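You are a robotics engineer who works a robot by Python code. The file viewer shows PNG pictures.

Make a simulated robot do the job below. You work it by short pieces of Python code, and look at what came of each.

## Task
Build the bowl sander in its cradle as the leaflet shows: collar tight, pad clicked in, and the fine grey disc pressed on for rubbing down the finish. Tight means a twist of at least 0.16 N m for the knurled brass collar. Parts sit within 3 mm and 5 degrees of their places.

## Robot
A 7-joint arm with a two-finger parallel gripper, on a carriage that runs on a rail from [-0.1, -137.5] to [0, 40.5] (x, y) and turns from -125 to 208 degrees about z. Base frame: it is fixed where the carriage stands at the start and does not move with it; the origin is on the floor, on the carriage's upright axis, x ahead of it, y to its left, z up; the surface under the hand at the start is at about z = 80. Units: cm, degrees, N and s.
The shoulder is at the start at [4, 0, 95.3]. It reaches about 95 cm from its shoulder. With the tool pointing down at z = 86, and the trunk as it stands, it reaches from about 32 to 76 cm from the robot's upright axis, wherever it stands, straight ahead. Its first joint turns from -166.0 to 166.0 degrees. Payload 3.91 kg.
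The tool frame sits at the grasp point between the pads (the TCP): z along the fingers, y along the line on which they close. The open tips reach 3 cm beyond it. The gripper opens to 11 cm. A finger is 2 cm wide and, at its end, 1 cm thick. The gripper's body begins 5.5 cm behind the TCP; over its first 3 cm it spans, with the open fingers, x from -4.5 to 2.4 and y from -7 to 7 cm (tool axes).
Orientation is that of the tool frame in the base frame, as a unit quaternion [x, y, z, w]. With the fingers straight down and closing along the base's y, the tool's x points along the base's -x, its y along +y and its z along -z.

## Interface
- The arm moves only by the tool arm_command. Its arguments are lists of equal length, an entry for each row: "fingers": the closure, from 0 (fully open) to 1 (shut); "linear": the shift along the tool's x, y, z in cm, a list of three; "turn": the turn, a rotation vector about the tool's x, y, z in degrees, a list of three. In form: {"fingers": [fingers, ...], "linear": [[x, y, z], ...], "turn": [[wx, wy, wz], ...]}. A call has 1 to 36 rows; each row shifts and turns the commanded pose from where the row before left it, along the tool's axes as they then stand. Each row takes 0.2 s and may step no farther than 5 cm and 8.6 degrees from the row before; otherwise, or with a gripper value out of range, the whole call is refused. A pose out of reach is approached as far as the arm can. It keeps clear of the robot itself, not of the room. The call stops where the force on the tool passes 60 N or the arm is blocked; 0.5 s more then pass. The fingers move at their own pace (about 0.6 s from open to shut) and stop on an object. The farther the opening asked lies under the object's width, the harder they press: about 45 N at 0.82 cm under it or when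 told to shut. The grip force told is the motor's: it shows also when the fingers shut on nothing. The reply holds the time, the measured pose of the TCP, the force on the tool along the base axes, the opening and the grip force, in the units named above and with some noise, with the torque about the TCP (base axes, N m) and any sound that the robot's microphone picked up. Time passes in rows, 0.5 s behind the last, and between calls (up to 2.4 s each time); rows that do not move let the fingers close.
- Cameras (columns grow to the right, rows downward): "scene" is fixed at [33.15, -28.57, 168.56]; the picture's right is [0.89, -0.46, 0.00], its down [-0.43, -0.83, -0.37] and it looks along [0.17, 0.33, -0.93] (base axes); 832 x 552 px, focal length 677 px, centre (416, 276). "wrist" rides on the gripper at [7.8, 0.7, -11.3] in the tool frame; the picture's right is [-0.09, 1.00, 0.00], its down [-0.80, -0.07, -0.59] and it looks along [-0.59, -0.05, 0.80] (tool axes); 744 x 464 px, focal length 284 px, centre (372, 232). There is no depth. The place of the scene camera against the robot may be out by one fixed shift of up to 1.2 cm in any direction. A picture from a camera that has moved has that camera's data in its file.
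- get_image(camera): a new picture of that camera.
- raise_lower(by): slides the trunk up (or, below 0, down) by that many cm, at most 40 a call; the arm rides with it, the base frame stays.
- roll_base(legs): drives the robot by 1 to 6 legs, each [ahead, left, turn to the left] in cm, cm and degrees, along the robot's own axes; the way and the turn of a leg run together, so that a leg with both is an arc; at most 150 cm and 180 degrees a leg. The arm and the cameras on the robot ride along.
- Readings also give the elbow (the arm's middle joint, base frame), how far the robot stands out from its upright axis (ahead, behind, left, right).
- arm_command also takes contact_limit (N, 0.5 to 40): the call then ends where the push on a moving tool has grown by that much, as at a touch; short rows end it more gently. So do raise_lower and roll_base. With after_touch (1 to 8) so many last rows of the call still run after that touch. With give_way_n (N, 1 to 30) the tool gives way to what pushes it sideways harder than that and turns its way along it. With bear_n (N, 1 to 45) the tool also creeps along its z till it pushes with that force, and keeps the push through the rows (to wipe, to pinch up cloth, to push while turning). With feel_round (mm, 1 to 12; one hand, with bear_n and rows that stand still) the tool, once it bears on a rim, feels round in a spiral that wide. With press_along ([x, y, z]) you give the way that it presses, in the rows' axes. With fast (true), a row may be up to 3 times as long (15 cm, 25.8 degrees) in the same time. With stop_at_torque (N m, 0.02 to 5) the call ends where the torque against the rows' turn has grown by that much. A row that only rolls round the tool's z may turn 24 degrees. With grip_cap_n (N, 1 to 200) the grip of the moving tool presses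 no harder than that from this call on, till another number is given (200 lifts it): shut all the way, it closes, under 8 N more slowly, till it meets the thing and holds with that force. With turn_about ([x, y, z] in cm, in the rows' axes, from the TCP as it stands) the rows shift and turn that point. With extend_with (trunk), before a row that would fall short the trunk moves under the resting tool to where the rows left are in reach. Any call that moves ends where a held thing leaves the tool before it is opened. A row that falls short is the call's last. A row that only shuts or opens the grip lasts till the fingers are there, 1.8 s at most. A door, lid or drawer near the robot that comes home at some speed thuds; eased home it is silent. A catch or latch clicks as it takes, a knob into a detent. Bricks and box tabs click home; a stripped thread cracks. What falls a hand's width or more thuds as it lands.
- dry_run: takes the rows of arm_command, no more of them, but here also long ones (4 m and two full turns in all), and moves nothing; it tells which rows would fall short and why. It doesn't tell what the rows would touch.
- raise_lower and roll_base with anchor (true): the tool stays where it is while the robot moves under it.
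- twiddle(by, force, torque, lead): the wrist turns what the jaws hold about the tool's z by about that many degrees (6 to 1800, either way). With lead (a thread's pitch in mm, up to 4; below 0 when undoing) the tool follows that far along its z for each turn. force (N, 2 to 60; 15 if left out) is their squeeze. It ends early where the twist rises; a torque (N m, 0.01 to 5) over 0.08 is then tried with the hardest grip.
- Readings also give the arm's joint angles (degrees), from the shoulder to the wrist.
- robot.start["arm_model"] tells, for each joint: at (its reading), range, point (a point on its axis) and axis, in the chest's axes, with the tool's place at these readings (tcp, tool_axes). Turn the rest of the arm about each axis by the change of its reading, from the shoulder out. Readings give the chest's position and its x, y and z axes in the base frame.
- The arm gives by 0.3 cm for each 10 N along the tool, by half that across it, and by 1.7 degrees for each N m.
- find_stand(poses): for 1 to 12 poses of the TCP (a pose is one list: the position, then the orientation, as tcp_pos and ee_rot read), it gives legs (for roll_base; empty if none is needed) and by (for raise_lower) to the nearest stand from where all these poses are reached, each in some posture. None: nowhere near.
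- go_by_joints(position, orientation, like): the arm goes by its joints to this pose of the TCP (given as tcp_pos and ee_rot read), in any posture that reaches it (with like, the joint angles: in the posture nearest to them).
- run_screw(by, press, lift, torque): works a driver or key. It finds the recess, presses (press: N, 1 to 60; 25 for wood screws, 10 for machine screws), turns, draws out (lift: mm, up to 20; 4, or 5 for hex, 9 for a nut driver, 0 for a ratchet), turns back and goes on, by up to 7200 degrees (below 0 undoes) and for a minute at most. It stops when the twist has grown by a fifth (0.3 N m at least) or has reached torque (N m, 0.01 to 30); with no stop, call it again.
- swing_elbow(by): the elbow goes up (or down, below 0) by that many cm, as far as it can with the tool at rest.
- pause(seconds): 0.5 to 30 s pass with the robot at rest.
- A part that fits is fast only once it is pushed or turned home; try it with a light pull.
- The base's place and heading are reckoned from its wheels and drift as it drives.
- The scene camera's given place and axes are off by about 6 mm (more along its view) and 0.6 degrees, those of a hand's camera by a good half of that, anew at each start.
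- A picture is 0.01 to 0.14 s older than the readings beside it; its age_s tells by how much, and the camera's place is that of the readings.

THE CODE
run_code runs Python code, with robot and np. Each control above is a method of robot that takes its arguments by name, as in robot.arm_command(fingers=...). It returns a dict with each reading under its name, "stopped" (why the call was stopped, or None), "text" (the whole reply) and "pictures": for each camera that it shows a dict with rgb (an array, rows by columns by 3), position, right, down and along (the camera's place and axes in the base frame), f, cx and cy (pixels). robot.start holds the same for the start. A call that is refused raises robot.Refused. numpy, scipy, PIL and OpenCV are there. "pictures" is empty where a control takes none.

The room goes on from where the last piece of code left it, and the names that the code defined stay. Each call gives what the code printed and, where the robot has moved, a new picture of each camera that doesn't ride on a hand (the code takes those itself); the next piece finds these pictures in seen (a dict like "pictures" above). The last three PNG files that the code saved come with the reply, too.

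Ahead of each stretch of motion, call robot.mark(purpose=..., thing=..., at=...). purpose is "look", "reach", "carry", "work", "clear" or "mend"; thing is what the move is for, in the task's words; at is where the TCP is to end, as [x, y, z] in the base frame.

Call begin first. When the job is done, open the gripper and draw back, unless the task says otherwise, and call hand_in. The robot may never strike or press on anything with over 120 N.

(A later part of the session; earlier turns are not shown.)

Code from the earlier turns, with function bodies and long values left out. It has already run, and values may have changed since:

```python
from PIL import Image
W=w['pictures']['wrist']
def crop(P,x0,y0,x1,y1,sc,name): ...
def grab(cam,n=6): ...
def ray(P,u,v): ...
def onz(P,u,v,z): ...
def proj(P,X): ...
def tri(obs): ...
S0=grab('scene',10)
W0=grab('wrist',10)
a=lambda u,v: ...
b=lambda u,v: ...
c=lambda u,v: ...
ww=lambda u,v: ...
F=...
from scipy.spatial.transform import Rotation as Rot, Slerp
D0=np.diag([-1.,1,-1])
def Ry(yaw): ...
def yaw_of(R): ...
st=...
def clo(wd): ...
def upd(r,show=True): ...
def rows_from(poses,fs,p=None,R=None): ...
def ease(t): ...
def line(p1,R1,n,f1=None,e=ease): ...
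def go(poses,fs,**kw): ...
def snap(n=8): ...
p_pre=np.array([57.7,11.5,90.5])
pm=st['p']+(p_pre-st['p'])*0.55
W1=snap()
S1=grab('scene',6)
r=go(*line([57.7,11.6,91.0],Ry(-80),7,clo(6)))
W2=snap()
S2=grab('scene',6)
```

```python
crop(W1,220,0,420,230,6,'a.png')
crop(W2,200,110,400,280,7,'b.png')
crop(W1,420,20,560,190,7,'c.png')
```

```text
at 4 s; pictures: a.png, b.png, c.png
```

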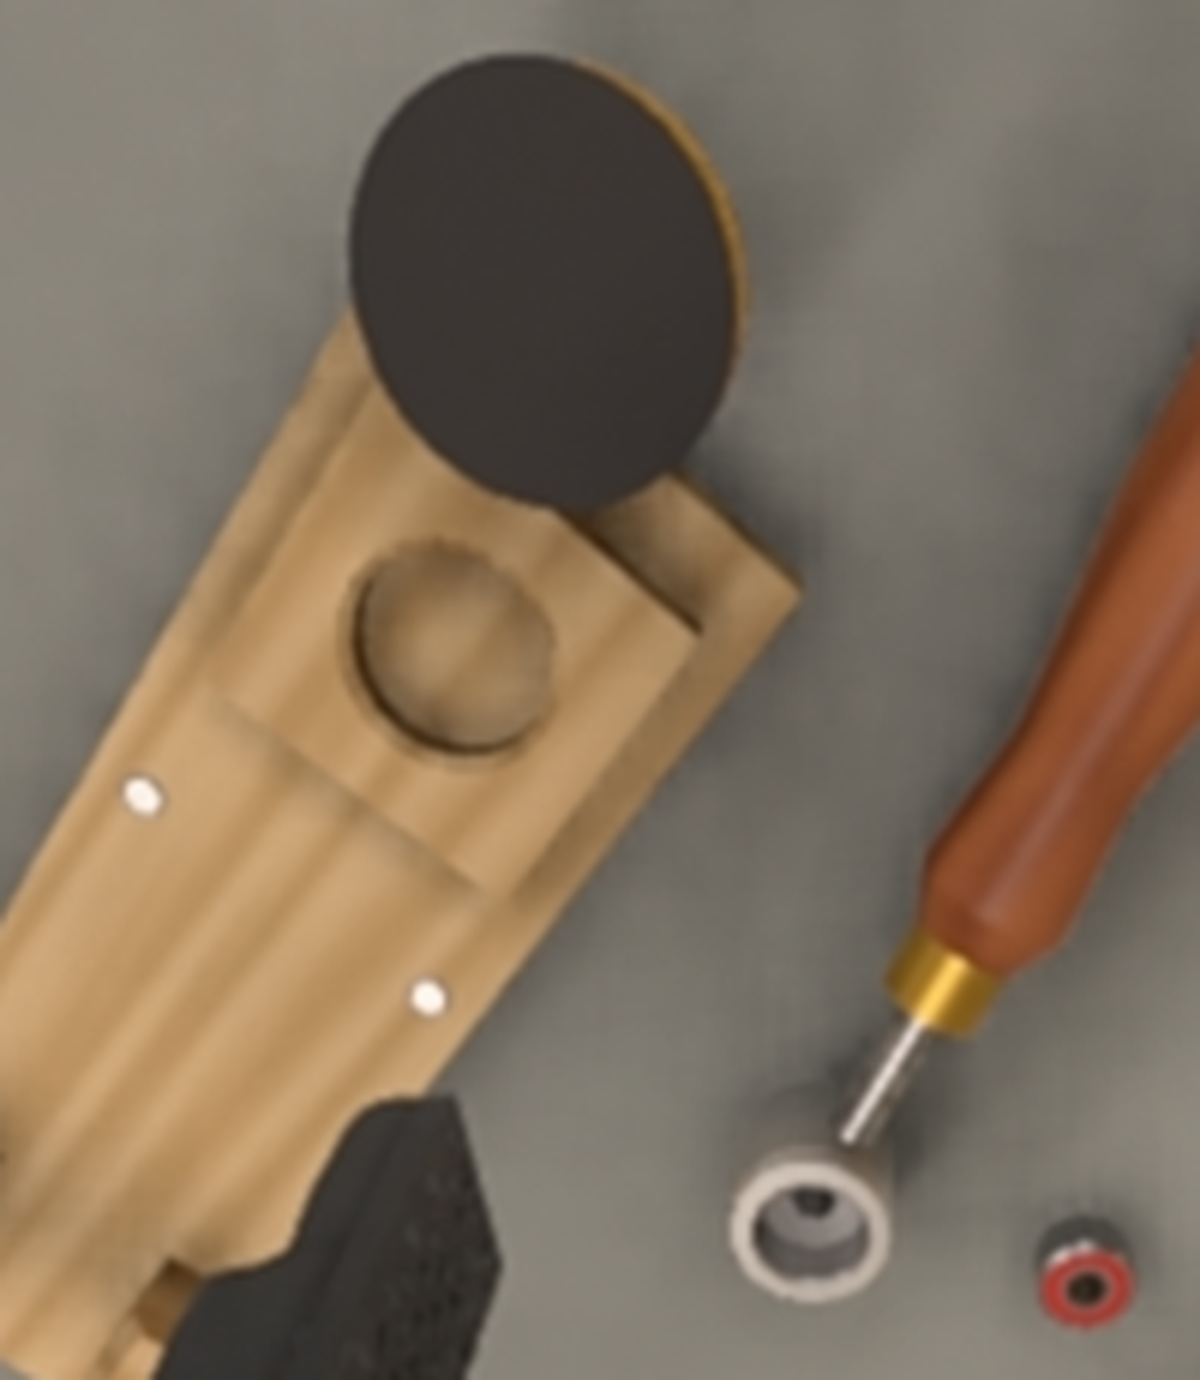

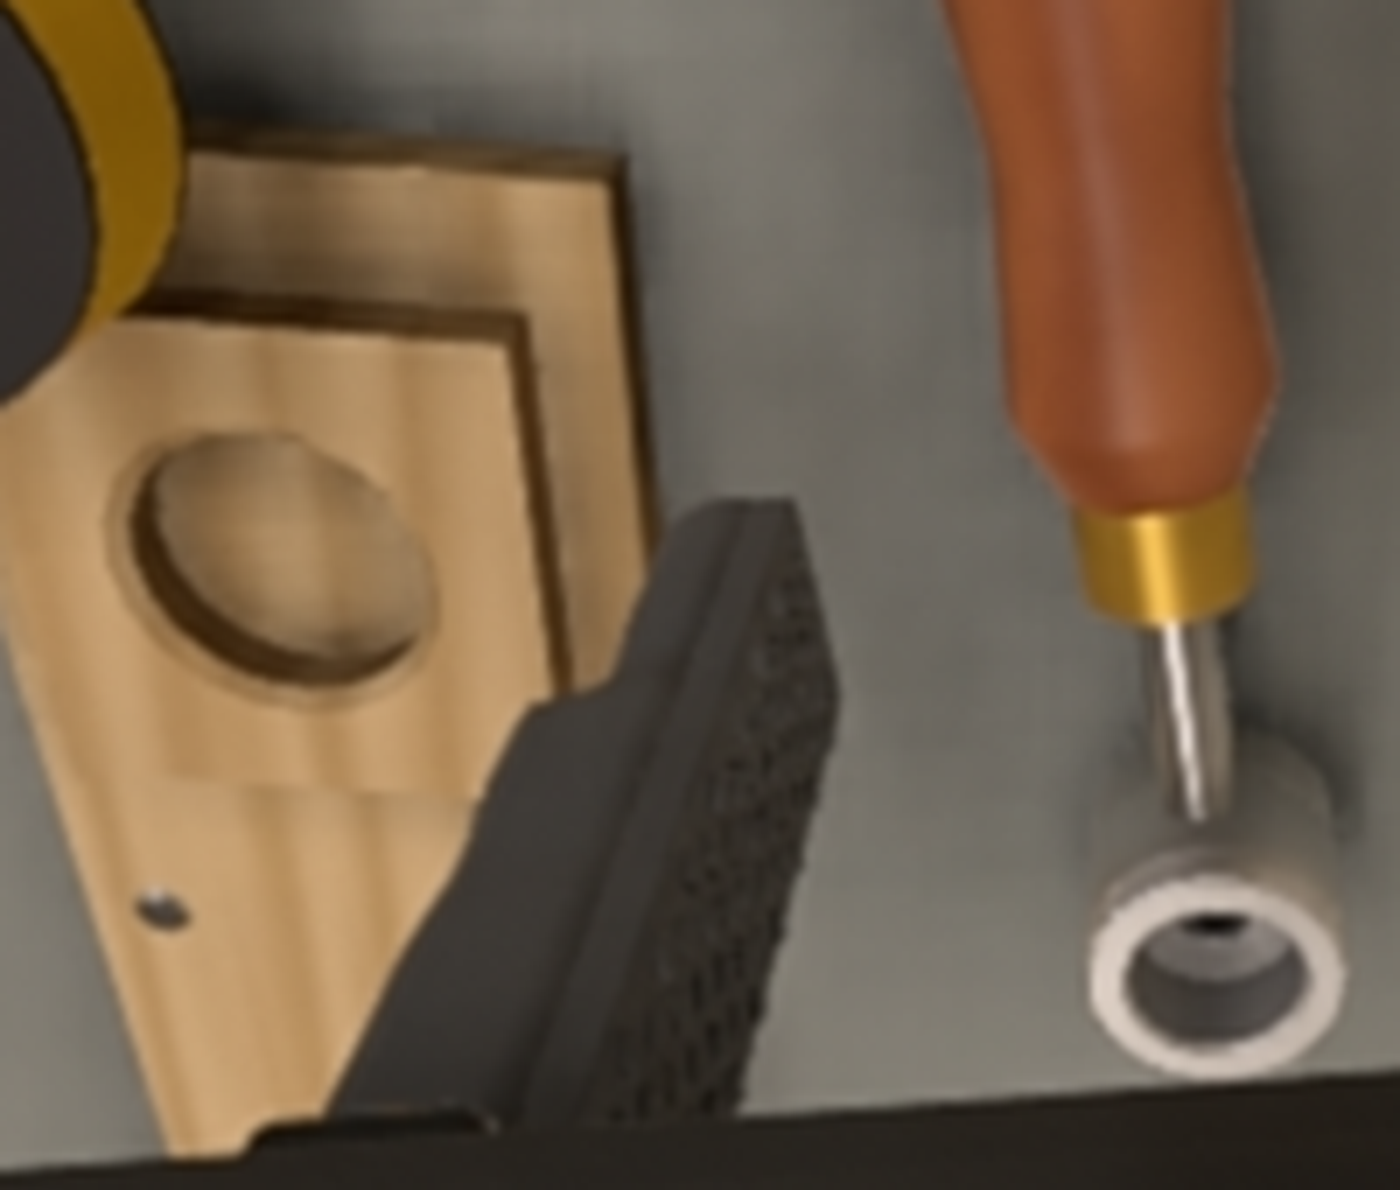

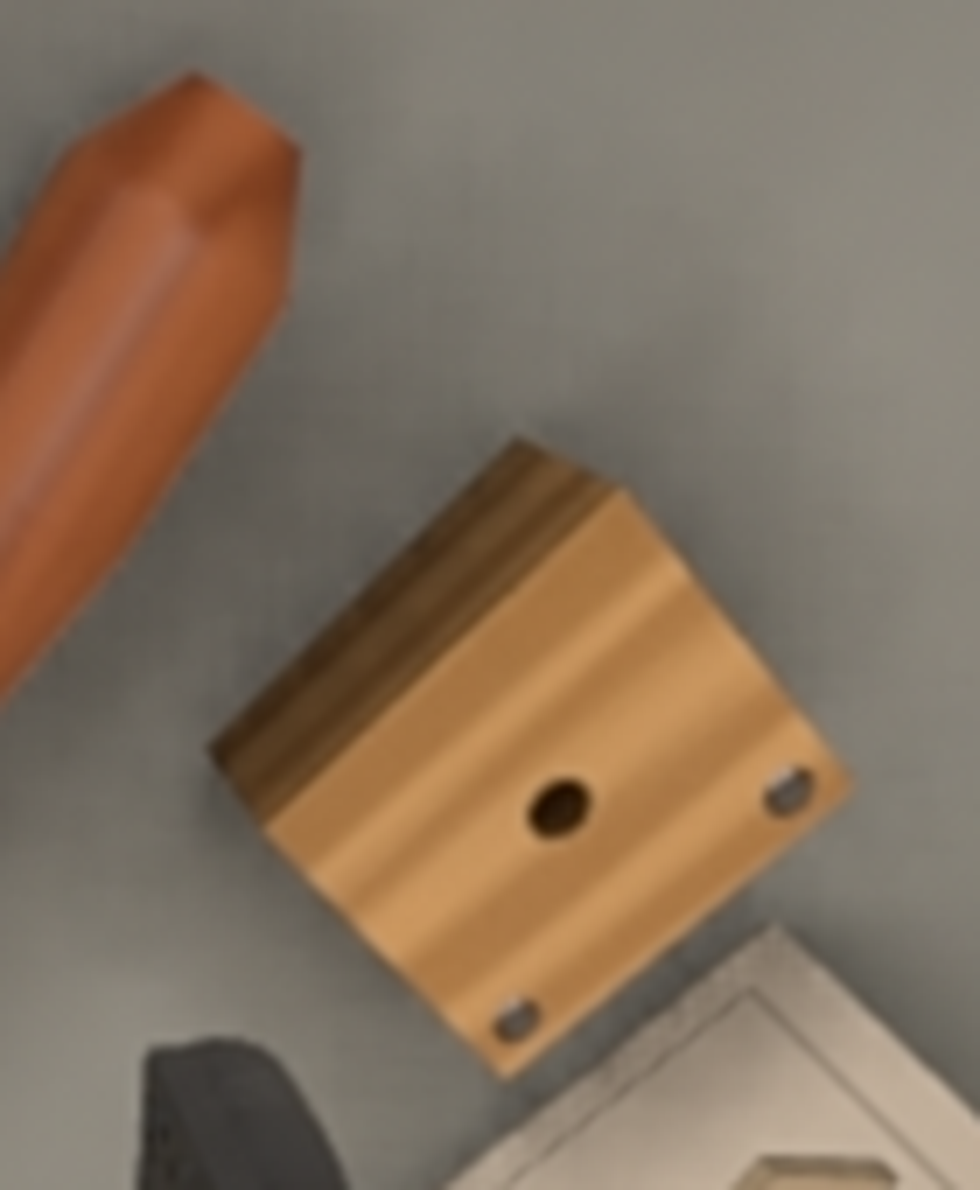

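```python
from scipy.optimize import least_squares
a1=lambda u,v:(W1,220+u/6,v/6)
b2=lambda u,v:(W2,200+u/7,110+v/7)
c1=lambda u,v:(W1,420+u/7,20+v/7)
w1=lambda u,v:(W1,u/2,v/2)
w2=lambda u,v:(W2,u/2,v/2)
b0=lambda u,v:(W0,90+u/6,30+v/6)
a0=lambda u,v:(S0,440+u/6,310+v/6)
pp=lambda u,v:(S0,330+u/3.5,100+v/3.5)
F={'headtop':[a(1016,720),b(273,962),a1(810,1231),b2(1217,977)],
'bearing':[a(1229,569),b(403,1154),a1(1086,1288)],
'screw1':[c(359,563),b(48,240),a1(143,796),b2(163,910)],
'screw2':[c(588,452),b(124,565),a1(428,997)],
'blk_c1':[a(220,757),b(505,198)],
'blk_c2':[a(617,874),b(257,562),a1(500,905)],
'blk_c3':[a(353,1003),b(197,232)],
'blk_c4':[a(472,635),b(547,535),a1(700,637),b2(505,343)],
'cr1':[a(147,747),b(581,124)],
'cr2':[a(490,581),b(623,563),a1(803,594),b2(607,182)],
'cr3':[c(607,1122),b0(568,219),w1(378,416)],
'cr4':[c(922,957),b0(718,577)],
'collar':[c(1072,768),b0(878,759)],
'woodhole':[pp(456,131),b(987,1138),c1(560,808),w2(1010,65)],
'wscrew1':[a(1024,21),b(893,1227),c1(516,1019),w2(1057,167)],
'wscrew2':[pp(477,69),b(1080,1214),c1(789,791)],
'wc1':[a(826,150),b(861,1037),c1(265,829),w2(877,178)],
'wb1':[a(817,245),b(848,968),c1(208,750),w2(857,156)],
'wc2':[a(1072,37),b(865,1255),c1(506,1082),w2(1070,196)],
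'grey':[a0(635,718),b0(397,706)],
'red':[a0(218,880),b0(223,305),w1(348,500)],
'green':[a0(976,470),b0(606,1007)],
'leafc':[pp(566,97),b(1020,1279),c1(777,922),w2(1179,26)],
}
for k,v in F.items():
    o=[x for x in v if x[0] is not S0]
    if len(o)>1: X,e=tri(o); print(k,X,np.round(e,2))
def camM(P):
    M=np.stack([P['right'],P['down'],P['along']],1).astype(float); U,_,Vt=np.linalg.svd(M); return U@Vt
for P in (W0,W1,W2): print(P['R'].T@(np.array(P['position'])-P['tcp']), Rot.from_matrix(P['R'].T@camM(P)).as_euler('xyz',degrees=True))
def isw(P): return P['f']<400
def corr(P,x):
    Q=dict(P); M=camM(P)
    if isw(P):
        Q['position']=np.array(P['position'])+P['R']@x[0:3]; M=M@Rot.from_rotvec(np.radians(x[3:6])).as_matrix(); Q['f']=P['f']*(1+x[12]); Q['k']=x[14]
    else:
        Q['position']=np.array(P['position'])+x[6:9]; M=M@Rot.from_rotvec(np.radians(x[9:12])).as_matrix(); Q['f']=P['f']*(1+x[13]); Q['k']=x[15]
    Q['right'],Q['down'],Q['along']=M.T; return Q
def proj(P,X):
    d=np.asarray(X,float)-np.array(P['position']); z=d@np.array(P['along'])
    x=(d@np.array(P['right']))/z; y=(d@np.array(P['down']))/z; g=1+P.get('k',0)*(x*x+y*y)
    return np.stack([P['cx']+P['f']*x*g,P['cy']+P['f']*y*g],-1)
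def ray(P,u,v):
    xd=(u-P['cx'])/P['f']; yd=(v-P['cy'])/P['f']; x,y=xd,yd
    for i in range(12):
        g=1+P.get('k',0)*(x*x+y*y); x,y=xd/g,yd/g
    d=np.array(P['along'])+np.array(P['right'])*x+np.array(P['down'])*y
    return np.array(P['position'],float),d/np.linalg.norm(d)
def BA(F,sig,extra=None,verbose=True):
    keys=list(F); X0=np.concatenate([tri(F[k])[0] for k in keys])
    def res(x):
        out=[x[:16]/sig]; cache={}
        for i,k in enumerate(keys):
            X=x[16+3*i:19+3*i]
            for P,u,v in F[k]:
                if id(P) not in cache: cache[id(P)]=corr(P,x)
                out.append((proj(cache[id(P)],X)-[u,v])/0.35)
        if extra: out.append(extra(x,{k:x[16+3*i:19+3*i] for i,k in enumerate(keys)}))
        return np.concatenate(out)
    s=least_squares(res,np.concatenate([np.zeros(16),X0]),loss='soft_l1',f_scale=2)
    C=np.sqrt(np.diag(np.linalg.inv(s.jac.T@s.jac)))
    Pts={k:s.x[16+3*i:19+3*i] for i,k in enumerate(keys)}
    if verbose:
        print('cost',s.cost,len(s.fun)); print(s.x[:16]); print(C[:16])
        for i,k in enumerate(keys): print(k,Pts[k],C[16+3*i:19+3*i],[round(float(np.linalg.norm(proj(corr(P,s.x),Pts[k])-[u,v])),1) for P,u,v in F[k]])
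    return s.x[:16],Pts
def ex(x,P):
    z=lambda k:P[k][2]
    return np.array([z('cr1')-z('cr2'),z('cr3')-z('cr2'),z('cr4')-z('cr2'),z('screw1')-z('screw2'),z('blk_c1')-z('blk_c4'),z('blk_c2')-z('blk_c4'),z('blk_c3')-z('blk_c4'),z('red')-z('grey'),z('green')-z('grey'),z('wc1')-z('woodhole'),z('wc2')-z('woodhole'),*(P['wc1']-P['wb1'])[:2]])/0.02
sig=np.array([.25]*3+[.3]*3+[.8]*3+[.5]*3+[1e-4]*4)
cal,Pts=BA(F,sig,ex)
sig2=np.array([.25]*3+[.3]*3+[.8]*3+[.5]*3+[.01,.01,.03,.05])
cal2,Pts2=BA(F,sig2,ex)
```

```text
headtop [58.894  2.735 82.45 ] [0.08 0.06 0.07]
bearing [65.228  4.564 80.46 ] [0.08 0.08]
screw1 [44.335  0.973 80.529] [0.18 0.1  0.2 ]
screw2 [50.417  1.009 80.79 ] [0.09 0.09]
blk_c2 [50.375  4.075 81.954] [0.06 0.06]
blk_c4 [50.417 10.171 81.425] [0.17 0.08 0.17]
cr2 [51.395 11.652 80.296] [0.14 0.08 0.17]
cr3 [ 43.378 -13.194  80.512] [0.15 0.15]
woodhole [65.165 19.41  82.075] [0.12 0.05 0.17]
wscrew1 [67.704 16.987 81.843] [0.06 0.07 0.08]
wscrew2 [68.34  21.937 80.891] [0.04 0.04]
wc1 [61.784 16.289 82.774] [0.13 0.07 0.13]
wb1 [61.774 16.315 78.878] [0.14 0.08 0.16]
wc2 [68.362 16.231 82.069] [0.05 0.07 0.07]
red [ 44.355 -22.402  80.206] [0.18 0.18]
leafc [72.384 21.04  77.497] [0.11 0.06 0.16]
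[  7.851   0.712 -11.241] [-36.524   0.059  94.932]
[  7.587   0.678 -11.291] [-36.543  -0.083  95.158]
[  7.863   0.894 -11.14 ] [-36.451  -0.022  95.074]
cost 51.0071279368601 173
[-0.197  0.252  0.079  0.114 -0.129  0.178  0.258  0.074  1.272  0.128
 -0.434  0.495 -0.    -0.    -0.     0.   ]
[0.096 0.097 0.249 0.11  0.191 0.193 0.406 0.387 0.395 0.241 0.26  0.252
 0.    0.    0.    0.   ]
headtop [59.033  2.914 82.597] [0.045 0.06  0.264] [0.4, 0.6, 0.5, 0.2]
bearing [65.369  4.663 80.385] [0.073 0.077 0.285] [0.2, 0.3, 0.3]
screw1 [44.524  1.12  80.489] [0.048 0.061 0.263] [0.1, 0.2, 0.8, 0.7]
screw2 [50.576  1.081 80.49 ] [0.044 0.052 0.263] [0.1, 0.4, 0.2]
blk_c1 [44.616 10.232 81.402] [0.056 0.067 0.265] [0.3, 0.2]
blk_c2 [50.596  4.097 81.41 ] [0.045 0.055 0.265] [0.4, 0.5, 0.8]
blk_c3 [44.621  4.21  81.397] [0.051 0.068 0.265] [0.4, 0.4]
blk_c4 [50.609 10.267 81.401] [0.049 0.049 0.264] [1.0, 0.3, 0.4, 0.4]
cr1 [43.595 11.718 80.271] [0.058 0.074 0.267] [0.5, 0.3]
cr2 [51.603 11.737 80.274] [0.051 0.049 0.266] [0.1, 0.3, 0.5, 0.3]
cr3 [ 43.461 -13.081  80.279] [0.088 0.078 0.267] [0.2, 0.5, 0.5]
cr4 [ 51.554 -13.097  80.277] [0.093 0.074 0.267] [0.4, 0.5]
collar [ 56.749 -10.848  80.269] [0.088 0.075 0.292] [0.1, 0.1]
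woodhole [65.032 19.395 82.795] [0.089 0.084 0.278] [0.2, 0.5, 0.6, 0.3]
wscrew1 [67.33  17.028 82.858] [0.099 0.086 0.29 ] [0.3, 0.7, 0.8, 0.5]
wscrew2 [67.285 21.685 82.872] [0.128 0.099 0.314] [0.3, 0.2, 0.1]
wc1 [61.968 16.303 82.795] [0.071 0.067 0.278] [0.5, 0.6, 0.2, 0.3]
wb1 [61.973 16.32  78.812] [0.071 0.067 0.289] [0.2, 0.6, 0.2, 0.4]
wc2 [68.105 16.262 82.796] [0.091 0.086 0.279] [0.5, 0.7, 0.3, 0.4]
grey [ 54.172 -23.485  80.014] [0.131 0.099 0.281] [0.1, 0.1]
red [ 44.41  -22.266  80.019] [0.124 0.098 0.28 ] [0.2, 0.7, 0.7]
green [ 63.754 -22.319  80.009] [0.137 0.112 0.281] [0.3, 0.5]
leafc [71.749 20.89  78.738] [0.134 0.109 0.323] [0.1, 0.1, 0.2, 0.1]
cost 40.15981421241628 173
[-0.079  0.156  0.094 -0.232  0.117  0.103 -0.141 -0.193  1.421  0.272
 -0.371  0.37  -0.016 -0.013 -0.009  0.019]
[0.099 0.098 0.253 0.137 0.193 0.187 0.467 0.493 0.801 0.247 0.266 0.244
 0.004 0.009 0.003 0.037]
headtop [59.036  2.879 82.679] [0.047 0.059 0.267] [0.2, 0.7, 0.3, 0.3]
bearing [65.482  4.68  80.431] [0.078 0.076 0.286] [0.1, 0.2, 0.1]
screw1 [44.296  1.033 80.539] [0.068 0.063 0.265] [0.1, 0.3, 0.5, 0.5]
screw2 [50.453  1.011 80.538] [0.052 0.055 0.265] [0.2, 0.2, 0.1]
blk_c1 [44.38  10.261 81.446] [0.076 0.069 0.267] [0.3, 0.2]
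blk_c2 [50.467  4.069 81.452] [0.053 0.054 0.267] [0.4, 0.3, 0.6]
blk_c3 [44.397  4.157 81.44 ] [0.07  0.068 0.267] [0.3, 0.3]
blk_c4 [50.476 10.327 81.444] [0.057 0.051 0.266] [1.1, 0.1, 0.3, 0.4]
cr1 [43.337 11.761 80.334] [0.081 0.074 0.269] [0.4, 0.3]
cr2 [51.482 11.826 80.336] [0.058 0.052 0.269] [0.2, 0.3, 0.4, 0.4]
cr3 [ 43.223 -13.384  80.343] [0.101 0.105 0.269] [0.3, 0.4, 0.5]
cr4 [ 51.434 -13.382  80.34 ] [0.096 0.098 0.269] [0.4, 0.5]
collar [ 56.699 -11.092  80.364] [0.09  0.093 0.295] [0.1, 0.1]
woodhole [65.045 19.629 82.897] [0.089 0.099 0.281] [0.2, 0.4, 0.2, 0.1]
wscrew1 [67.404 17.245 82.939] [0.101 0.098 0.292] [0.2, 0.5, 0.4, 0.3]
wscrew2 [67.41  22.015 82.883] [0.135 0.125 0.317] [0.2, 0.2, 0.0]
wc1 [61.959 16.486 82.897] [0.072 0.078 0.28 ] [0.6, 0.4, 0.1, 0.6]
wb1 [61.968 16.508 78.895] [0.071 0.078 0.291] [0.4, 0.5, 0.1, 0.3]
wc2 [68.188 16.477 82.897] [0.094 0.098 0.281] [0.4, 0.5, 0.2, 0.2]
grey [ 54.048 -23.868  80.243] [0.131 0.144 0.291] [0.1, 0.1]
red [ 44.174 -22.649  80.247] [0.132 0.143 0.29 ] [0.3, 0.4, 0.6]
green [ 63.748 -22.677  80.239] [0.141 0.152 0.292] [0.2, 0.4]
leafc [71.972 21.24  78.693] [0.156 0.139 0.329] [0.1, 0.0, 0.3, 0.2]
at 4 s; pictures: none, as the robot has not moved
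```

```python
L=[]
for i in range(12):
    r=robot.get_image(camera='wrist'); P=r['pictures']['wrist']; L.append(np.r_[P['position'],P['along'],P['right']])
print(r.keys()); L=np.array(L); np.set_printoptions(precision=4,suppress=True,linewidth=150); print(L); print(L.mean(0),L.std(0))
print(W2['position'],W0['position'],W['position'],W1['position'])
```

```text
dict_keys(['stopped', 'text', 'taken', 'pictures'])
[[ 57.32    19.38   102.28     0.0488  -0.5921  -0.8044   0.9965   0.0827  -0.0004]
 [ 57.32    19.38   102.28     0.0488  -0.5921  -0.8044   0.9965   0.0827  -0.0004]
 [ 57.32    19.38   102.28     0.0488  -0.5921  -0.8044   0.9965   0.0827  -0.0004]
 [ 57.32    19.38   102.28     0.0488  -0.5921  -0.8044   0.9965   0.0827  -0.0004]
 [ 57.32    19.38   102.28     0.0488  -0.5921  -0.8044   0.9965   0.0827  -0.0004]
 [ 57.32    19.38   102.28     0.0488  -0.5921  -0.8044   0.9965   0.0827  -0.0004]
 [ 57.32    19.38   102.28     0.0488  -0.5921  -0.8044   0.9965   0.0827  -0.0004]
 [ 57.32    19.38   102.28     0.0488  -0.5921  -0.8044   0.9965   0.0827  -0.0004]
 [ 57.32    19.38   102.28     0.0488  -0.5921  -0.8044   0.9965   0.0827  -0.0004]
 [ 57.32    19.38   102.28     0.0488  -0.5921  -0.8044   0.9965   0.0827  -0.0004]
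 [ 57.32    19.38   102.28     0.0488  -0.5921  -0.8044   0.9965   0.0827  -0.0004]
 [ 57.32    19.38   102.28     0.0488  -0.5921  -0.8044   0.9965   0.0827  -0.0004]]
[ 57.32    19.38   102.28     0.0488  -0.5921  -0.8044   0.9965   0.0827  -0.0004] [0. 0. 0. 0. 0. 0. 0. 0. 0.]
[ 57.32  19.38 102.28] [ 40.84  13.   125.65] [ 40.84  13.   125.65] [ 48.52  17.85 112.43]
at 4 s; pictures: none, as the robot has not moved
```

```python
AM=robot.start['arm_model']
def FK(q,r=None):
    p=np.array(AM['tcp'],float); R=np.array(AM['tool_axes'],float).T
    for i in range(6,-1,-1):
        ax=np.array(AM['axis'][i],float); ax/=np.linalg.norm(ax); o=np.array(AM['point'][i],float)
        Q=Rot.from_rotvec(ax*np.radians(q[i]-AM['at'][i])).as_matrix(); p=o+Q@(p-o); R=Q@R
    cp=np.array((r or robot.start)['chest position']); return p+cp,R
J=[[-9.2,9.9,7.4,81.8,-1.3,88.4,16.5],[-12.5,18.8,1.4,90.7,-0.7,70.6,58.1],[-16.1,29.6,-5.6,90.9,3.2,59.7,89.9]]
Rtc=np.array(AM['tool_axes']).T.T@camM(W0)
for q,P in zip(J,(W0,W1,W2)):
    p,R=FK(q); Rc=camM(P)@Rtc.T
    print('FK',p,yaw_of(R),R[:,2]); print('rd',P['tcp'],yaw_of(P['R']),P['R'][:,2]); print('cam',np.array(P['position'])-Rc@[7.8,.7,-11.3],yaw_of(Rc),Rc[:,2]); print()
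print(robot.start['pictures'].keys())
```

```text
FK [ 48.6158  12.2765 114.3332] 0.02408379275284632 [-0.0001 -0.0006 -1.    ]
rd [ 48.69  12.25 114.41] -0.11459163542044565 [-0.    -0.002 -1.   ]
cam [ 48.6411  12.2981 114.3509] -0.0057295779321582295 [ 0.0001 -0.0001 -1.    ]

FK [ 53.5554  11.897  101.0888] -44.04564400177066 [-0.0006 -0.0039 -1.    ]
rd [ 53.54  12.08 101.16] -43.79438385148225 [ 0.0011 -0.0026 -1.    ]
cam [ 53.6633  11.9003 101.1532] -43.9116934964693 [ 0.0008 -0.0032 -1.    ]

FK [57.7227 11.4541 91.0383] -80.2947288103783 [-0.0007 -0.0002 -1.    ]
rd [57.78 11.48 91.14] -80.18336160266473 [ 0.  0. -1.]
cam [57.9599 11.59   90.9695] -80.21651083780951 [ 0.0004  0.0014 -1.    ]

dict_keys(['scene', 'wrist'])
at 4 s; pictures: none, as the robot has not moved
```

```python
np.set_printoptions(precision=3,suppress=True,linewidth=150)
def setpose(P,p,R):
    P['rawpos']=P.get('rawpos',P['position']); P['tcp']=p.copy();P['R']=R.copy(); P['position']=p+R@np.array([7.8,.7,-11.3]); P['right'],P['down'],P['along']=(R@Rtc).T
for q,P in zip([AM['at']]+J[1:],(W0,W1,W2)):
    p,R=FK(q); Rc=camM(P)@Rtc.T
    Rm=Rot.from_matrix(np.array([R,Rc,P['R']])).mean([.5,.25,.25]).as_matrix()
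    setpose(P,p,Rm)
def upd(r,show=True):
    st['last']=r; p,R=FK(r['joint angles'],r); 
    st['p']=p; st['R']=Rot.from_matrix(np.array([R,Rot.from_quat(r['ee_rot']).as_matrix()])).mean([.65,.35]).as_matrix()
    if show:
        print('\n'.join(l for l in r['text'].split('\n') if not l.startswith(('chest axes','stands out','robot x','trunk travel','ee_rot'))))
        print('FK',p,'yaw',round(yaw_of(st['R']),2),'zaxis',st['R'][:,2],'stopped',r['stopped'])
    return r
upd(st['last'],False)
def snap(n=8):
    P=grab('wrist',n); setpose(P,st['p'],st['R']); return P
cal,Pts=BA(F,sig,ex)
cal2,Pts2=BA(F,sig2,ex)
```

```text
cost 34.33220076981596 173
[ 0.248  0.073  0.074 -0.199  0.254  0.597 -0.399  0.106  0.694  0.516 -0.301  0.572 -0.    -0.    -0.    -0.   ]
[0.099 0.101 0.246 0.111 0.208 0.222 0.406 0.388 0.384 0.244 0.261 0.283 0.    0.    0.    0.   ]
headtop [58.69   3.161 82.83 ] [0.044 0.06  0.261] [0.3, 0.5, 0.4, 0.4]
bearing [65.034  4.907 80.619] [0.069 0.081 0.281] [0.1, 0.1, 0.1]
screw1 [44.273  1.427 80.607] [0.045 0.064 0.259] [0.1, 0.2, 0.1, 0.2]
screw2 [50.302  1.383 80.606] [0.043 0.052 0.259] [0.1, 0.2, 0.1]
blk_c1 [44.378 10.465 81.569] [0.057 0.072 0.261] [0.4, 0.3]
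blk_c2 [50.316  4.384 81.573] [0.042 0.051 0.261] [0.3, 0.1, 0.4]
blk_c3 [44.365  4.473 81.564] [0.05  0.071 0.261] [0.3, 0.3]
blk_c4 [50.348 10.513 81.567] [0.05 0.05 0.26] [1.0, 0.3, 0.1, 0.3]
cr1 [43.375 11.962 80.397] [0.06  0.077 0.264] [0.3, 0.2]
cr2 [51.35  11.964 80.399] [0.053 0.049 0.263] [0.2, 0.2, 0.1, 0.1]
cr3 [ 43.196 -12.669  80.393] [0.095 0.082 0.263] [0.2, 0.4, 0.8]
cr4 [ 51.222 -12.731  80.401] [0.1   0.072 0.264] [0.3, 0.4]
collar [ 56.39  -10.51   80.439] [0.095 0.074 0.289] [0.0, 0.0]
woodhole [64.689 19.553 83.079] [0.094 0.088 0.276] [0.2, 0.3, 0.3, 0.2]
wscrew1 [66.978 17.193 83.146] [0.101 0.092 0.287] [0.3, 0.3, 0.5, 0.4]
wscrew2 [66.98  21.85  83.152] [0.132 0.105 0.31 ] [0.1, 0.2, 0.2]
wc1 [61.641 16.492 83.077] [0.076 0.07  0.276] [0.5, 0.4, 0.3, 0.5]
wb1 [61.651 16.506 79.191] [0.075 0.07  0.287] [0.3, 0.5, 0.2, 0.1]
wc2 [67.756 16.43  83.081] [0.094 0.093 0.276] [0.5, 0.3, 0.0, 0.3]
grey [ 53.811 -23.065  80.042] [0.146 0.095 0.278] [0.1, 0.1]
red [ 44.116 -21.815  80.043] [0.137 0.098 0.278] [0.1, 0.6, 0.8]
green [ 63.361 -21.936  80.04 ] [0.15  0.11  0.278] [0.1, 0.2]
leafc [71.345 20.997 79.196] [0.138 0.118 0.32 ] [0.1, 0.4, 0.4, 0.3]
cost 33.739093344248275 173
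[ 0.285  0.062  0.062 -0.276  0.308  0.568 -0.373  0.217  0.509  0.49  -0.297  0.546 -0.002 -0.005 -0.003 -0.002]
[0.106 0.107 0.248 0.139 0.221 0.224 0.459 0.478 0.635 0.254 0.267 0.288 0.003 0.007 0.003 0.036]
headtop [58.701  3.16  82.853] [0.047 0.06  0.262] [0.3, 0.5, 0.4, 0.4]
bearing [65.068  4.915 80.627] [0.077 0.083 0.281] [0.0, 0.1, 0.1]
screw1 [44.24   1.413 80.623] [0.065 0.067 0.258] [0.1, 0.2, 0.1, 0.2]
screw2 [50.289  1.374 80.622] [0.051 0.054 0.259] [0.2, 0.2, 0.1]
blk_c1 [44.339 10.474 81.583] [0.077 0.073 0.261] [0.4, 0.3]
blk_c2 [50.302  4.383 81.587] [0.051 0.052 0.261] [0.3, 0.1, 0.3]
blk_c3 [44.33   4.467 81.578] [0.069 0.072 0.261] [0.3, 0.3]
blk_c4 [50.331 10.527 81.581] [0.059 0.052 0.26 ] [1.0, 0.3, 0.1, 0.3]
cr1 [43.33  11.974 80.413] [0.083 0.078 0.263] [0.3, 0.2]
cr2 [51.334 11.983 80.415] [0.061 0.053 0.263] [0.2, 0.1, 0.1, 0.1]
cr3 [ 43.159 -12.725  80.41 ] [0.106 0.106 0.263] [0.1, 0.4, 0.8]
cr4 [ 51.211 -12.781  80.417] [0.103 0.094 0.264] [0.3, 0.4]
collar [ 56.397 -10.552  80.449] [0.098 0.089 0.289] [0.0, 0.0]
woodhole [64.702 19.608 83.095] [0.096 0.107 0.276] [0.1, 0.3, 0.3, 0.1]
wscrew1 [67.005 17.243 83.156] [0.105 0.108 0.287] [0.2, 0.3, 0.4, 0.3]
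wscrew2 [67.017 21.924 83.146] [0.138 0.133 0.311] [0.2, 0.3, 0.2]
wc1 [61.647 16.531 83.093] [0.078 0.084 0.276] [0.6, 0.4, 0.3, 0.5]
wb1 [61.658 16.546 79.206] [0.077 0.084 0.287] [0.4, 0.6, 0.2, 0.1]
wc2 [67.784 16.479 83.096] [0.098 0.108 0.276] [0.5, 0.3, 0.0, 0.3]
grey [ 53.804 -23.144  80.083] [0.148 0.138 0.284] [0.1, 0.1]
red [ 44.079 -21.896  80.084] [0.144 0.14  0.284] [0.2, 0.5, 0.7]
green [ 63.384 -22.009  80.08 ] [0.158 0.147 0.285] [0.1, 0.2]
leafc [71.416 21.082 79.162] [0.156 0.15  0.324] [0.1, 0.4, 0.4, 0.3]
at 4 s; pictures: none, as the robot has not moved
```

```python
def fingers_img(Ps,name,box=(250,155,500,235),sc=6):
    ims=[crop(P,*box,sc,'/tmp/t.jpg') for P in Ps]
    im=Image.new('RGB',(ims[0].width,sum(i.height for i in ims)))
    for k,i in enumerate(ims): im.paste(i,(0,k*i.height))
    im=Image.fromarray((255*(np.asarray(im)/255.)**0.6).astype(np.uint8)); im.save(name)
fingers_img([W0,W1,W2],'a.png')
for P,wd in ((W0,11),(W1,7.95),(W2,5.95)):
    Q=corr(P,cal)
    print([((proj(Q,P['tcp']+P['R']@np.array([sx,sy*wd/2,3.]))-[250,155])*6).round(0).tolist() for sy in(-1,1) for sx in (1,-1)])
ims=[crop(S0,360,60,440,160,7,'/tmp/t.jpg'),crop(S1,370,100,450,200,7,'/tmp/t.jpg'),crop(S2,400,120,480,220,7,'/tmp/t.jpg')]
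im=Image.new('RGB',(560*3,700)); [im.paste(i,(560*k,0)) for k,i in enumerate(ims)]; Image.fromarray((255*(np.asarray(im)/255.)**0.6).astype(np.uint8)).save('b.png')
for k,(P,wd,o) in enumerate(((W0,11,[360,60]),(W1,7.95,[370,100]),(W2,5.95,[400,120]))):
    print([((proj(corr(S0,cal),P['tcp']+P['R']@np.array([sx,sy*wd/2,3.]))-o)*7+[560*k,0]).round(0).tolist() for sy in(-1,1) for sx in (1,-1)])
```

```text
[[121.0, 207.0], [182.0, 384.0], [1312.0, 100.0], [1290.0, 290.0]]
[[281.0, 193.0], [331.0, 371.0], [1142.0, 116.0], [1132.0, 304.0]]
[[387.0, 183.0], [430.0, 363.0], [1031.0, 126.0], [1029.0, 312.0]]
[[198.0, 571.0], [321.0, 515.0], [-130.0, 25.0], [-11.0, -25.0]]
[[776.0, 536.0], [887.0, 564.0], [904.0, 164.0], [1012.0, 189.0]]
[[1296.0, 477.0], [1359.0, 549.0], [1533.0, 316.0], [1597.0, 385.0]]
at 4 s; pictures: a.png, b.png
```

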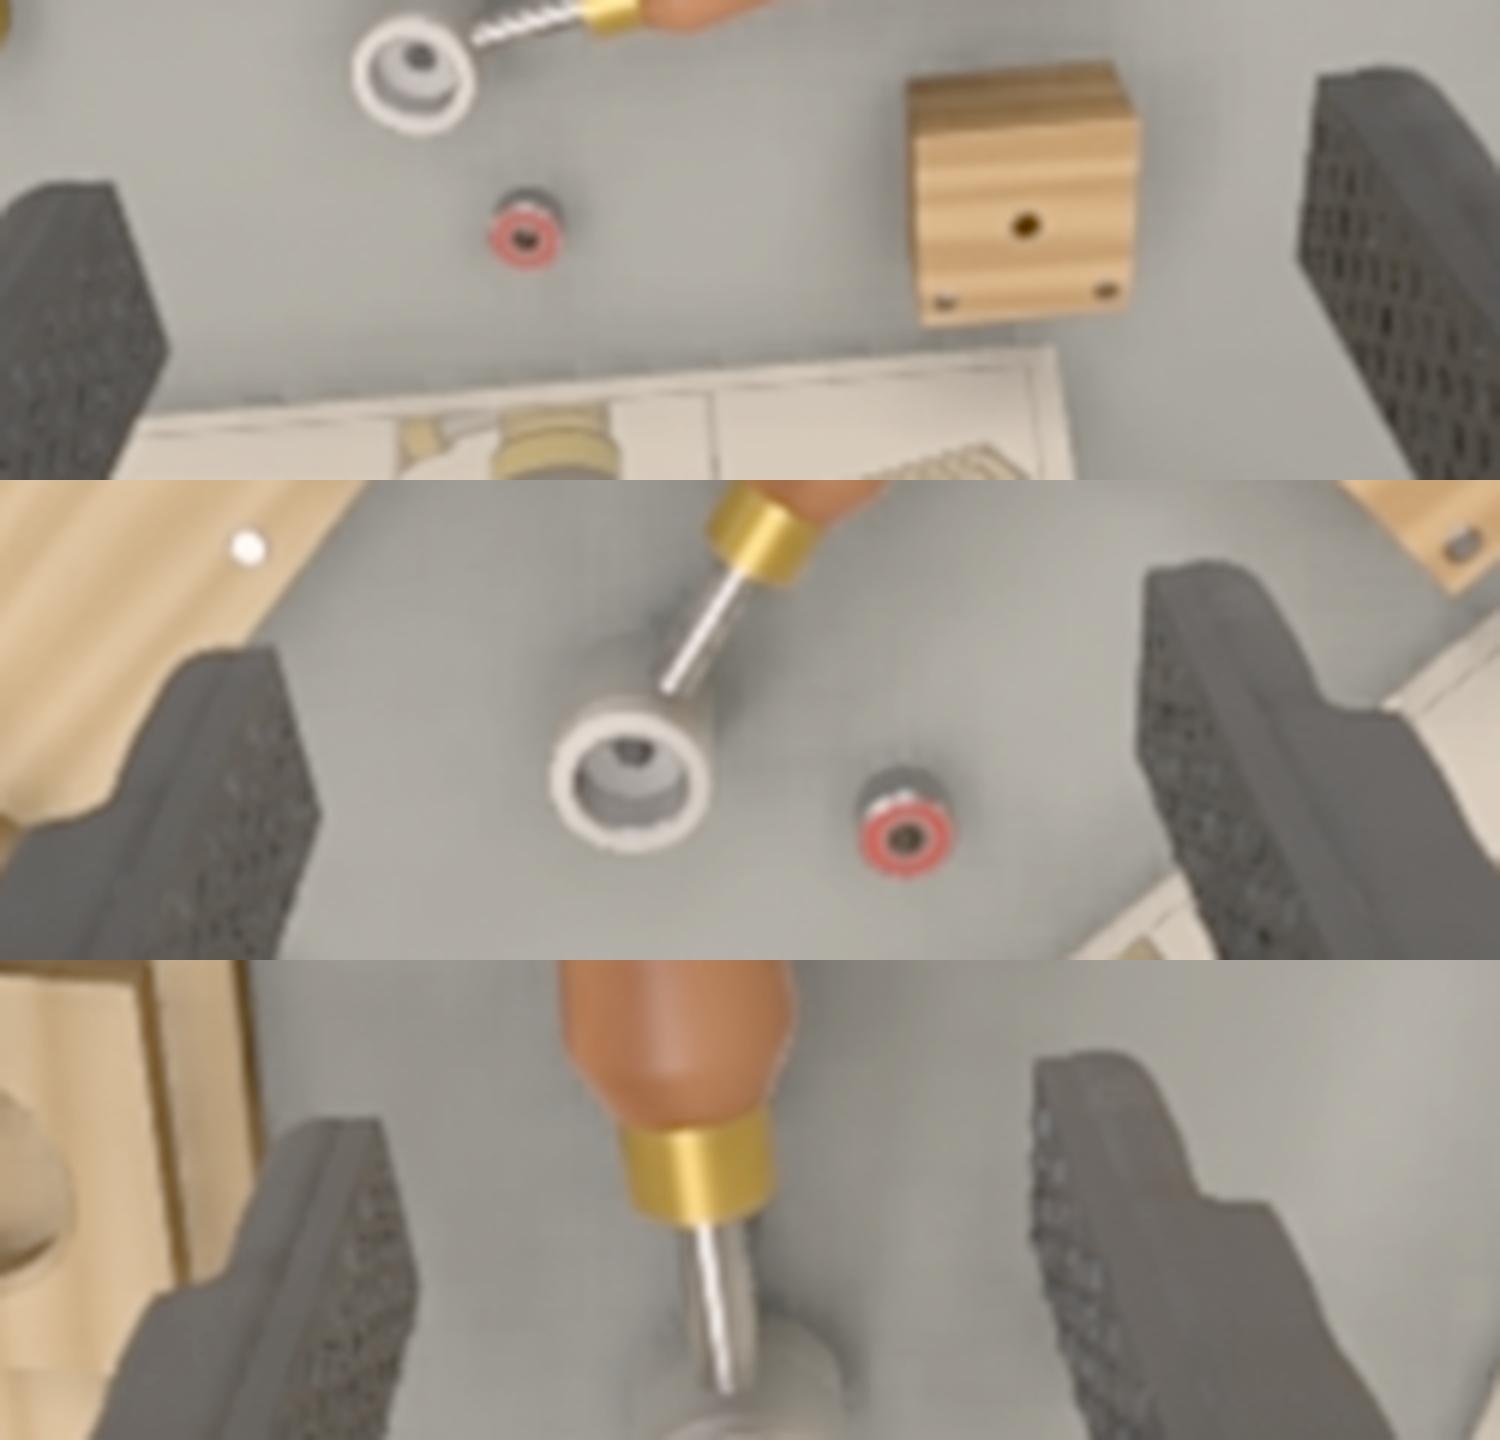

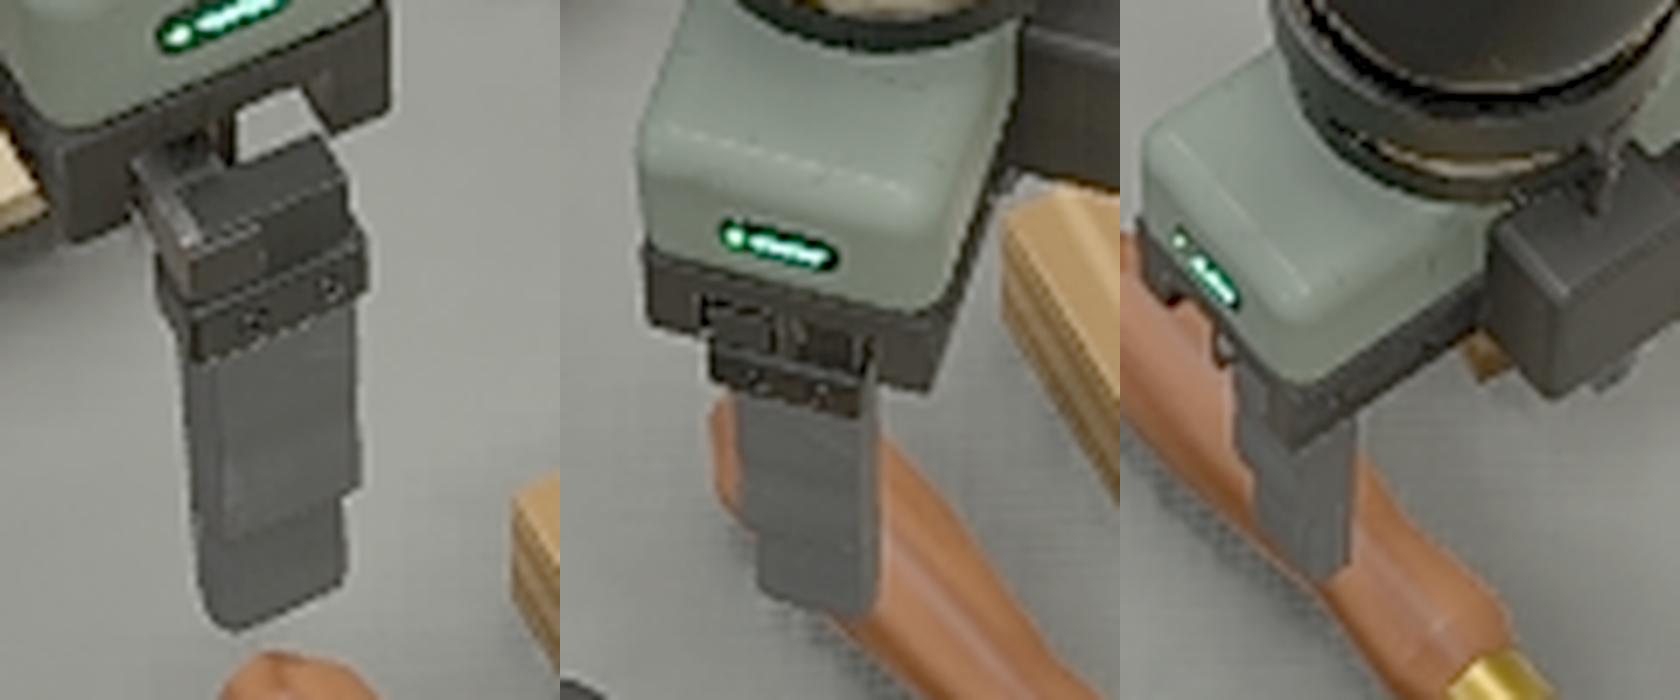

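```python
tipobs=[]
for wd,pts in ((11,[(114,182),(171,351),(1318,75),(1298,258)]),(7.93,[(274,166),(322,336),(1146,88),(1137,272)]),(5.93,[(380,158),(421,326),(1035,98),(1032,280)])):
    for (sy,sx),uv in zip([(-1,1),(-1,-1),(1,1),(1,-1)],pts): tipobs.append((wd,sx,sy,250+uv[0]/6,155+uv[1]/6))
so=[(360,60),(370,100),(400,120)]; WS=[W0,W1,W2]; wds=[11,7.93,5.93]
def so_(k,u,v): return (WS[k],wds[k],so[k][0]+(u-560*k)/7,so[k][1]+v/7)
# tool-fixed marks in scene: name:(prior, sigma, moves with finger sign, obs)
TM={'led':([0.8,-6,-8.],[2,2,2],0,[so_(0,180,35),so_(1,737,237),so_(2,1182,243)]),
    'scr':([0,-1.5,-5.],[0.02,1,1],-1,[so_(0,293.5,305.5),so_(1,788.5,386.5)]),
    'tip':([0,-0.9,2.75],[0.02,.15,.2],-1,[so_(0,286,609),so_(1,812,604)])}
def BA2(F,extra=None,sp=0.04,sr=0.05,verbose=True,ztip=0.06):
    keys=list(F); views=[]
    for k in keys:
        for P,u,v in F[k]:
            if isw(P) and not any(P is V for V in views): views.append(P)
    for t in TM.values():
        for P,_,_,_ in t[3]:
            if not any(P is V for V in views): views.append(P)
    n1=16+3*len(keys); n2=n1+6*len(views); n3=n2+3; tk=list(TM)
    x0=np.concatenate([np.zeros(16)]+[tri(F[k])[0] for k in keys]+[np.zeros(6*len(views)),[1.,0,3.]]+[TM[k][0] for k in tk])
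    T0={k:W0[k] for k in('f','cx','cy','position')}; setpose(T0,np.zeros(3),np.eye(3))
    def cams(x):
        C={}
        for j,V in enumerate(views):
            d=x[n1+6*j:n1+6*j+6]; Q={k:V[k] for k in('f','cx','cy','position')}
            setpose(Q,V['tcp']+d[:3],Rot.from_rotvec(np.radians(d[3:])).as_matrix()@V['R']); C[id(V)]=corr(Q,x)
        return C,corr(S0,x)
    def res(x):
        C,Sc=cams(x); out=[x[:16]/sig,x[n1:n2]/np.tile([sp]*3+[sr]*3,len(views)),(x[n2:n3]-[1,0,3])/[.05,.05,ztip]]
        for i,k in enumerate(keys):
            for P,u,v in F[k]: out.append((proj(C.get(id(P),Sc),x[16+3*i:19+3*i])-[u,v])/0.35)
        Tc=corr(T0,x); hw,dw,zt=x[n2:n3]
        for wd,sx,sy,u,v in tipobs: out.append((proj(Tc,[sx*hw,sy*(wd/2+dw),zt])-[u,v])/0.6)
        for j,k in enumerate(tk):
            m=x[n3+3*j:n3+3*j+3]; out.append((m-TM[k][0])/TM[k][1])
            for V,wd,u,v in TM[k][3]:
                Q=C[id(V)]; out.append((proj(Sc,Q['tcp']+Q['R']@(m+[0,TM[k][2]*wd/2,0]))-[u,v])/0.5)
        if extra: out.append(extra(x,{k:x[16+3*i:19+3*i] for i,k in enumerate(keys)}))
        return np.concatenate(out)
    s=least_squares(res,x0,loss='soft_l1',f_scale=2); x=s.x
    Cv=np.sqrt(np.diag(np.linalg.inv(s.jac.T@s.jac))); Pts={k:x[16+3*i:19+3*i] for i,k in enumerate(keys)}; C,Sc=cams(x)
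    if verbose:
        print('cost',s.cost,len(s.fun)-len(x)); print(x[:12]); print(Cv[:12]); print(x[n1:n2].reshape(-1,6)); print(x[n2:])
        for i,k in enumerate(keys): print(k,Pts[k],Cv[16+3*i:19+3*i],[round(float(np.linalg.norm(proj(C.get(id(P),Sc),Pts[k])-[u,v])),1) for P,u,v in F[k]])
    return x[:16],Pts,C
cal,Pts,CC=BA2(F,ex)
```

```text
cost 36.77178927527032 126
[ 0.016  0.141 -0.176 -0.077  0.048  0.378 -0.137  0.34   0.822  0.361 -0.323  0.489]
[0.063 0.036 0.094 0.104 0.121 0.111 0.169 0.246 0.278 0.165 0.096 0.143]
[[-0.019 -0.006 -0.041  0.024  0.021 -0.035]
 [ 0.019  0.001  0.02  -0.032  0.001  0.018]
 [ 0.001  0.004  0.016  0.005 -0.005  0.018]]
[ 0.955  0.087  3.     0.611 -5.706 -8.865 -0.006 -1.707 -4.977 -0.001 -1.027  2.925]
headtop [58.711  3.087 83.204] [0.046 0.063 0.123] [0.3, 0.5, 0.2, 0.2]
bearing [65.01   4.823 81.017] [0.071 0.069 0.156] [0.1, 0.1, 0.1]
screw1 [44.357  1.323 81.035] [0.055 0.064 0.118] [0.1, 0.2, 0.3, 0.4]
screw2 [50.362  1.287 81.035] [0.051 0.063 0.119] [0.2, 0.1, 0.1]
blk_c1 [44.445 10.335 81.981] [0.055 0.061 0.118] [0.3, 0.2]
blk_c2 [50.375  4.278 81.986] [0.048 0.06  0.117] [0.3, 0.2, 0.4]
blk_c3 [44.439  4.369 81.976] [0.057 0.065 0.117] [0.3, 0.3]
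blk_c4 [50.401 10.38  81.979] [0.042 0.05  0.116] [1.1, 0.2, 0.1, 0.2]
cr1 [43.44  11.816 80.845] [0.057 0.065 0.119] [0.4, 0.3]
cr2 [51.389 11.83  80.847] [0.042 0.048 0.118] [0.2, 0.2, 0.3, 0.0]
cr3 [ 43.291 -12.725  80.845] [0.077 0.096 0.119] [0.0, 0.4, 0.5]
cr4 [ 51.281 -12.767  80.851] [0.078 0.096 0.119] [0.3, 0.5]
collar [ 56.417 -10.544  80.91 ] [0.076 0.092 0.164] [0.0, 0.0]
woodhole [64.624 19.382 83.486] [0.065 0.06  0.134] [0.1, 0.3, 0.2, 0.1]
wscrew1 [66.898 17.046 83.539] [0.082 0.06  0.155] [0.2, 0.3, 0.4, 0.3]
wscrew2 [66.899 21.669 83.547] [0.108 0.075 0.191] [0.2, 0.2, 0.1]
wc1 [61.608 16.343 83.485] [0.051 0.053 0.133] [0.5, 0.4, 0.3, 0.5]
wb1 [61.616 16.356 79.587] [0.052 0.054 0.158] [0.4, 0.5, 0.2, 0.2]
wc2 [67.661 16.292 83.487] [0.075 0.061 0.135] [0.4, 0.3, 0.1, 0.2]
grey [ 53.859 -23.049  80.57 ] [0.094 0.124 0.137] [0.1, 0.2]
red [ 44.219 -21.821  80.57 ] [0.093 0.121 0.136] [0.1, 0.5, 0.6]
green [ 63.358 -21.908  80.567] [0.101 0.125 0.138] [0.1, 0.3]
leafc [71.232 20.827 79.561] [0.124 0.074 0.211] [0.3, 0.4, 0.4, 0.4]
at 4 s; pictures: none, as the robot has not moved
```

```python
from PIL import ImageDraw
from scipy.ndimage import map_coordinates, gaussian_filter
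def C_(P):
    if id(P) in CC: Q=dict(CC[id(P)]); Q['rgb']=P['rgb']; return Q
    return corr(P,cal)
def samp(Q,X):
    uv=proj(Q,X); return np.stack([map_coordinates(Q['rgb'][...,c],[uv[...,1]-.5,uv[...,0]-.5],order=3,mode='constant') for c in range(3)],-1)
def ortho(P,z,x0,x1,y0,y1,ppc=50,grid=1,gam=0.8,circles=()):
    Q=C_(P); xs=np.arange(x0,x1,1/ppc)+.5/ppc; ys=np.arange(y1,y0,-1/ppc)-.5/ppc; X,Y=np.meshgrid(xs,ys)
    I=np.clip(samp(Q,np.stack([X,Y,np.full_like(X,z)],-1)),0,255); im=Image.fromarray((255*(I/255)**gam).astype(np.uint8)); d=ImageDraw.Draw(im,'RGBA')
    if grid:
        for x in np.arange(np.ceil(x0),x1,grid): d.line([((x-x0)*ppc,0),((x-x0)*ppc,im.height)],fill=(0,255,255,70)); d.text(((x-x0)*ppc+2,2),'%g'%x,fill=(0,255,255,255))
        for y in np.arange(np.ceil(y0),y1,grid): d.line([(0,(y1-y)*ppc),(im.width,(y1-y)*ppc)],fill=(0,255,255,70)); d.text((2,(y1-y)*ppc+2),'%g'%y,fill=(0,255,255,255))
    for cx,cy,r in circles: d.ellipse([(cx-r-x0)*ppc,(y1-cy-r)*ppc,(cx+r-x0)*ppc,(y1-cy+r)*ppc],outline=(0,255,0,200))
    return im
def hcat(ims,name):
    im=Image.new('RGB',(sum(i.width for i in ims),max(i.height for i in ims))); x=0
    for i in ims: im.paste(i,(x,0)); x+=i.width
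    im.save(name)
def edgepts(Q,c,r,fn,span=0.3,angs=None,sign=-1,ax=None):
    angs=np.radians(np.arange(0,360,6) if angs is None else np.asarray(angs)); rs=np.linspace(r-span,r+span,61)
    dirs=np.stack([np.cos(angs),np.sin(angs),0*angs],-1)
    if ax is not None: dirs=dirs@ax.T
    X=np.array(c)+dirs[:,None]*rs[None,:,None]; v=fn(samp(Q,X)); g=np.gradient(gaussian_filter(v,(0,2),mode='nearest'),axis=1); g=np.abs(g) if sign==0 else g*sign
    k=g.argmax(1); ok=(k>2)&(k<58)&(g.max(1)>0.25*np.median(g.max(1)))
    return proj(Q,X[np.arange(len(k)),k][ok])
def backz(Q,uv,z):
    d=np.array(Q['along'])+np.outer((uv[:,0]-Q['cx'])/Q['f'],Q['right'])+np.outer((uv[:,1]-Q['cy'])/Q['f'],Q['down']); o=np.array(Q['position']); return o+d*((z-o[2])/d[:,2])[:,None]
def fitcirc(Ps,c,r,fn,span=.3,angs=None,sign=-1,fixz=False,fixr=False):
    c=np.array(c,float); Qs=[C_(P) for P in Ps]
    for it in range(3):
        E=[edgepts(Q,c,r,fn,span if it==0 else min(span,.2),angs,sign) for Q in Qs]; c0=c.copy(); r0=r
        def res(x): return np.concatenate([np.linalg.norm(backz(Q,e,x[2])[:,:2]-x[:2],axis=1)-x[3] for Q,e in zip(Qs,E)]+[[1e3*(x[2]-c0[2])*fixz,1e3*(x[3]-r0)*fixr]])
        s=least_squares(res,np.r_[c,r],loss='soft_l1',f_scale=.02); c=s.x[:3]; r=s.x[3]
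    return c,round(float(r),3),round(float(np.median(np.abs(s.fun))),3),len(s.fun)
lum=lambda I:I.mean(-1); red=lambda I:I[...,0]-I[...,2]; Rch=lambda I:I[...,0]
print('pad',fitcirc([S0,W0,W1,W2],[46,13.2,85.4],2.5,Rch,.6,sign=1))
print('head',fitcirc([S0,W0,W1,W2],Pts['headtop'],1.5,lum,.2))
print('head in',fitcirc([S0,W0,W1,W2],Pts['headtop'],1.1,lum,.2,sign=1))
print('bear',fitcirc([S0,W0,W1],Pts['bearing'],1.,red,.3))
print('collar',fitcirc([S0,W0],Pts['collar'],2.,Rch,.3))
hcat([ortho(P,81.3,52,62,0,23,50) for P in (W0,W1,W2)],'a.png')
hcat([ortho(P,81.98,43,52,3,12,50) for P in (S0,W0,W1,W2)],'b.png')
hcat([ortho(P,z,42,53,-14,-4,50) for P,z in ((S0,83.4),(W0,83.4),(S0,80.85))],'c.png')
```

```text
pad (array([46.124, 13.448, 86.195]), 2.517, 0.02, 236)
head (array([58.699,  3.07 , 83.278]), 1.613, 0.021, 242)
head in (array([58.708,  3.057, 83.261]), 1.174, 0.047, 242)
bear (array([65.036,  4.818, 81.031]), 0.984, 0.02, 182)
collar (array([ 56.436, -10.531,  80.765]), 1.993, 0.032, 122)
at 4 s; pictures: a.png, b.png, c.png
```

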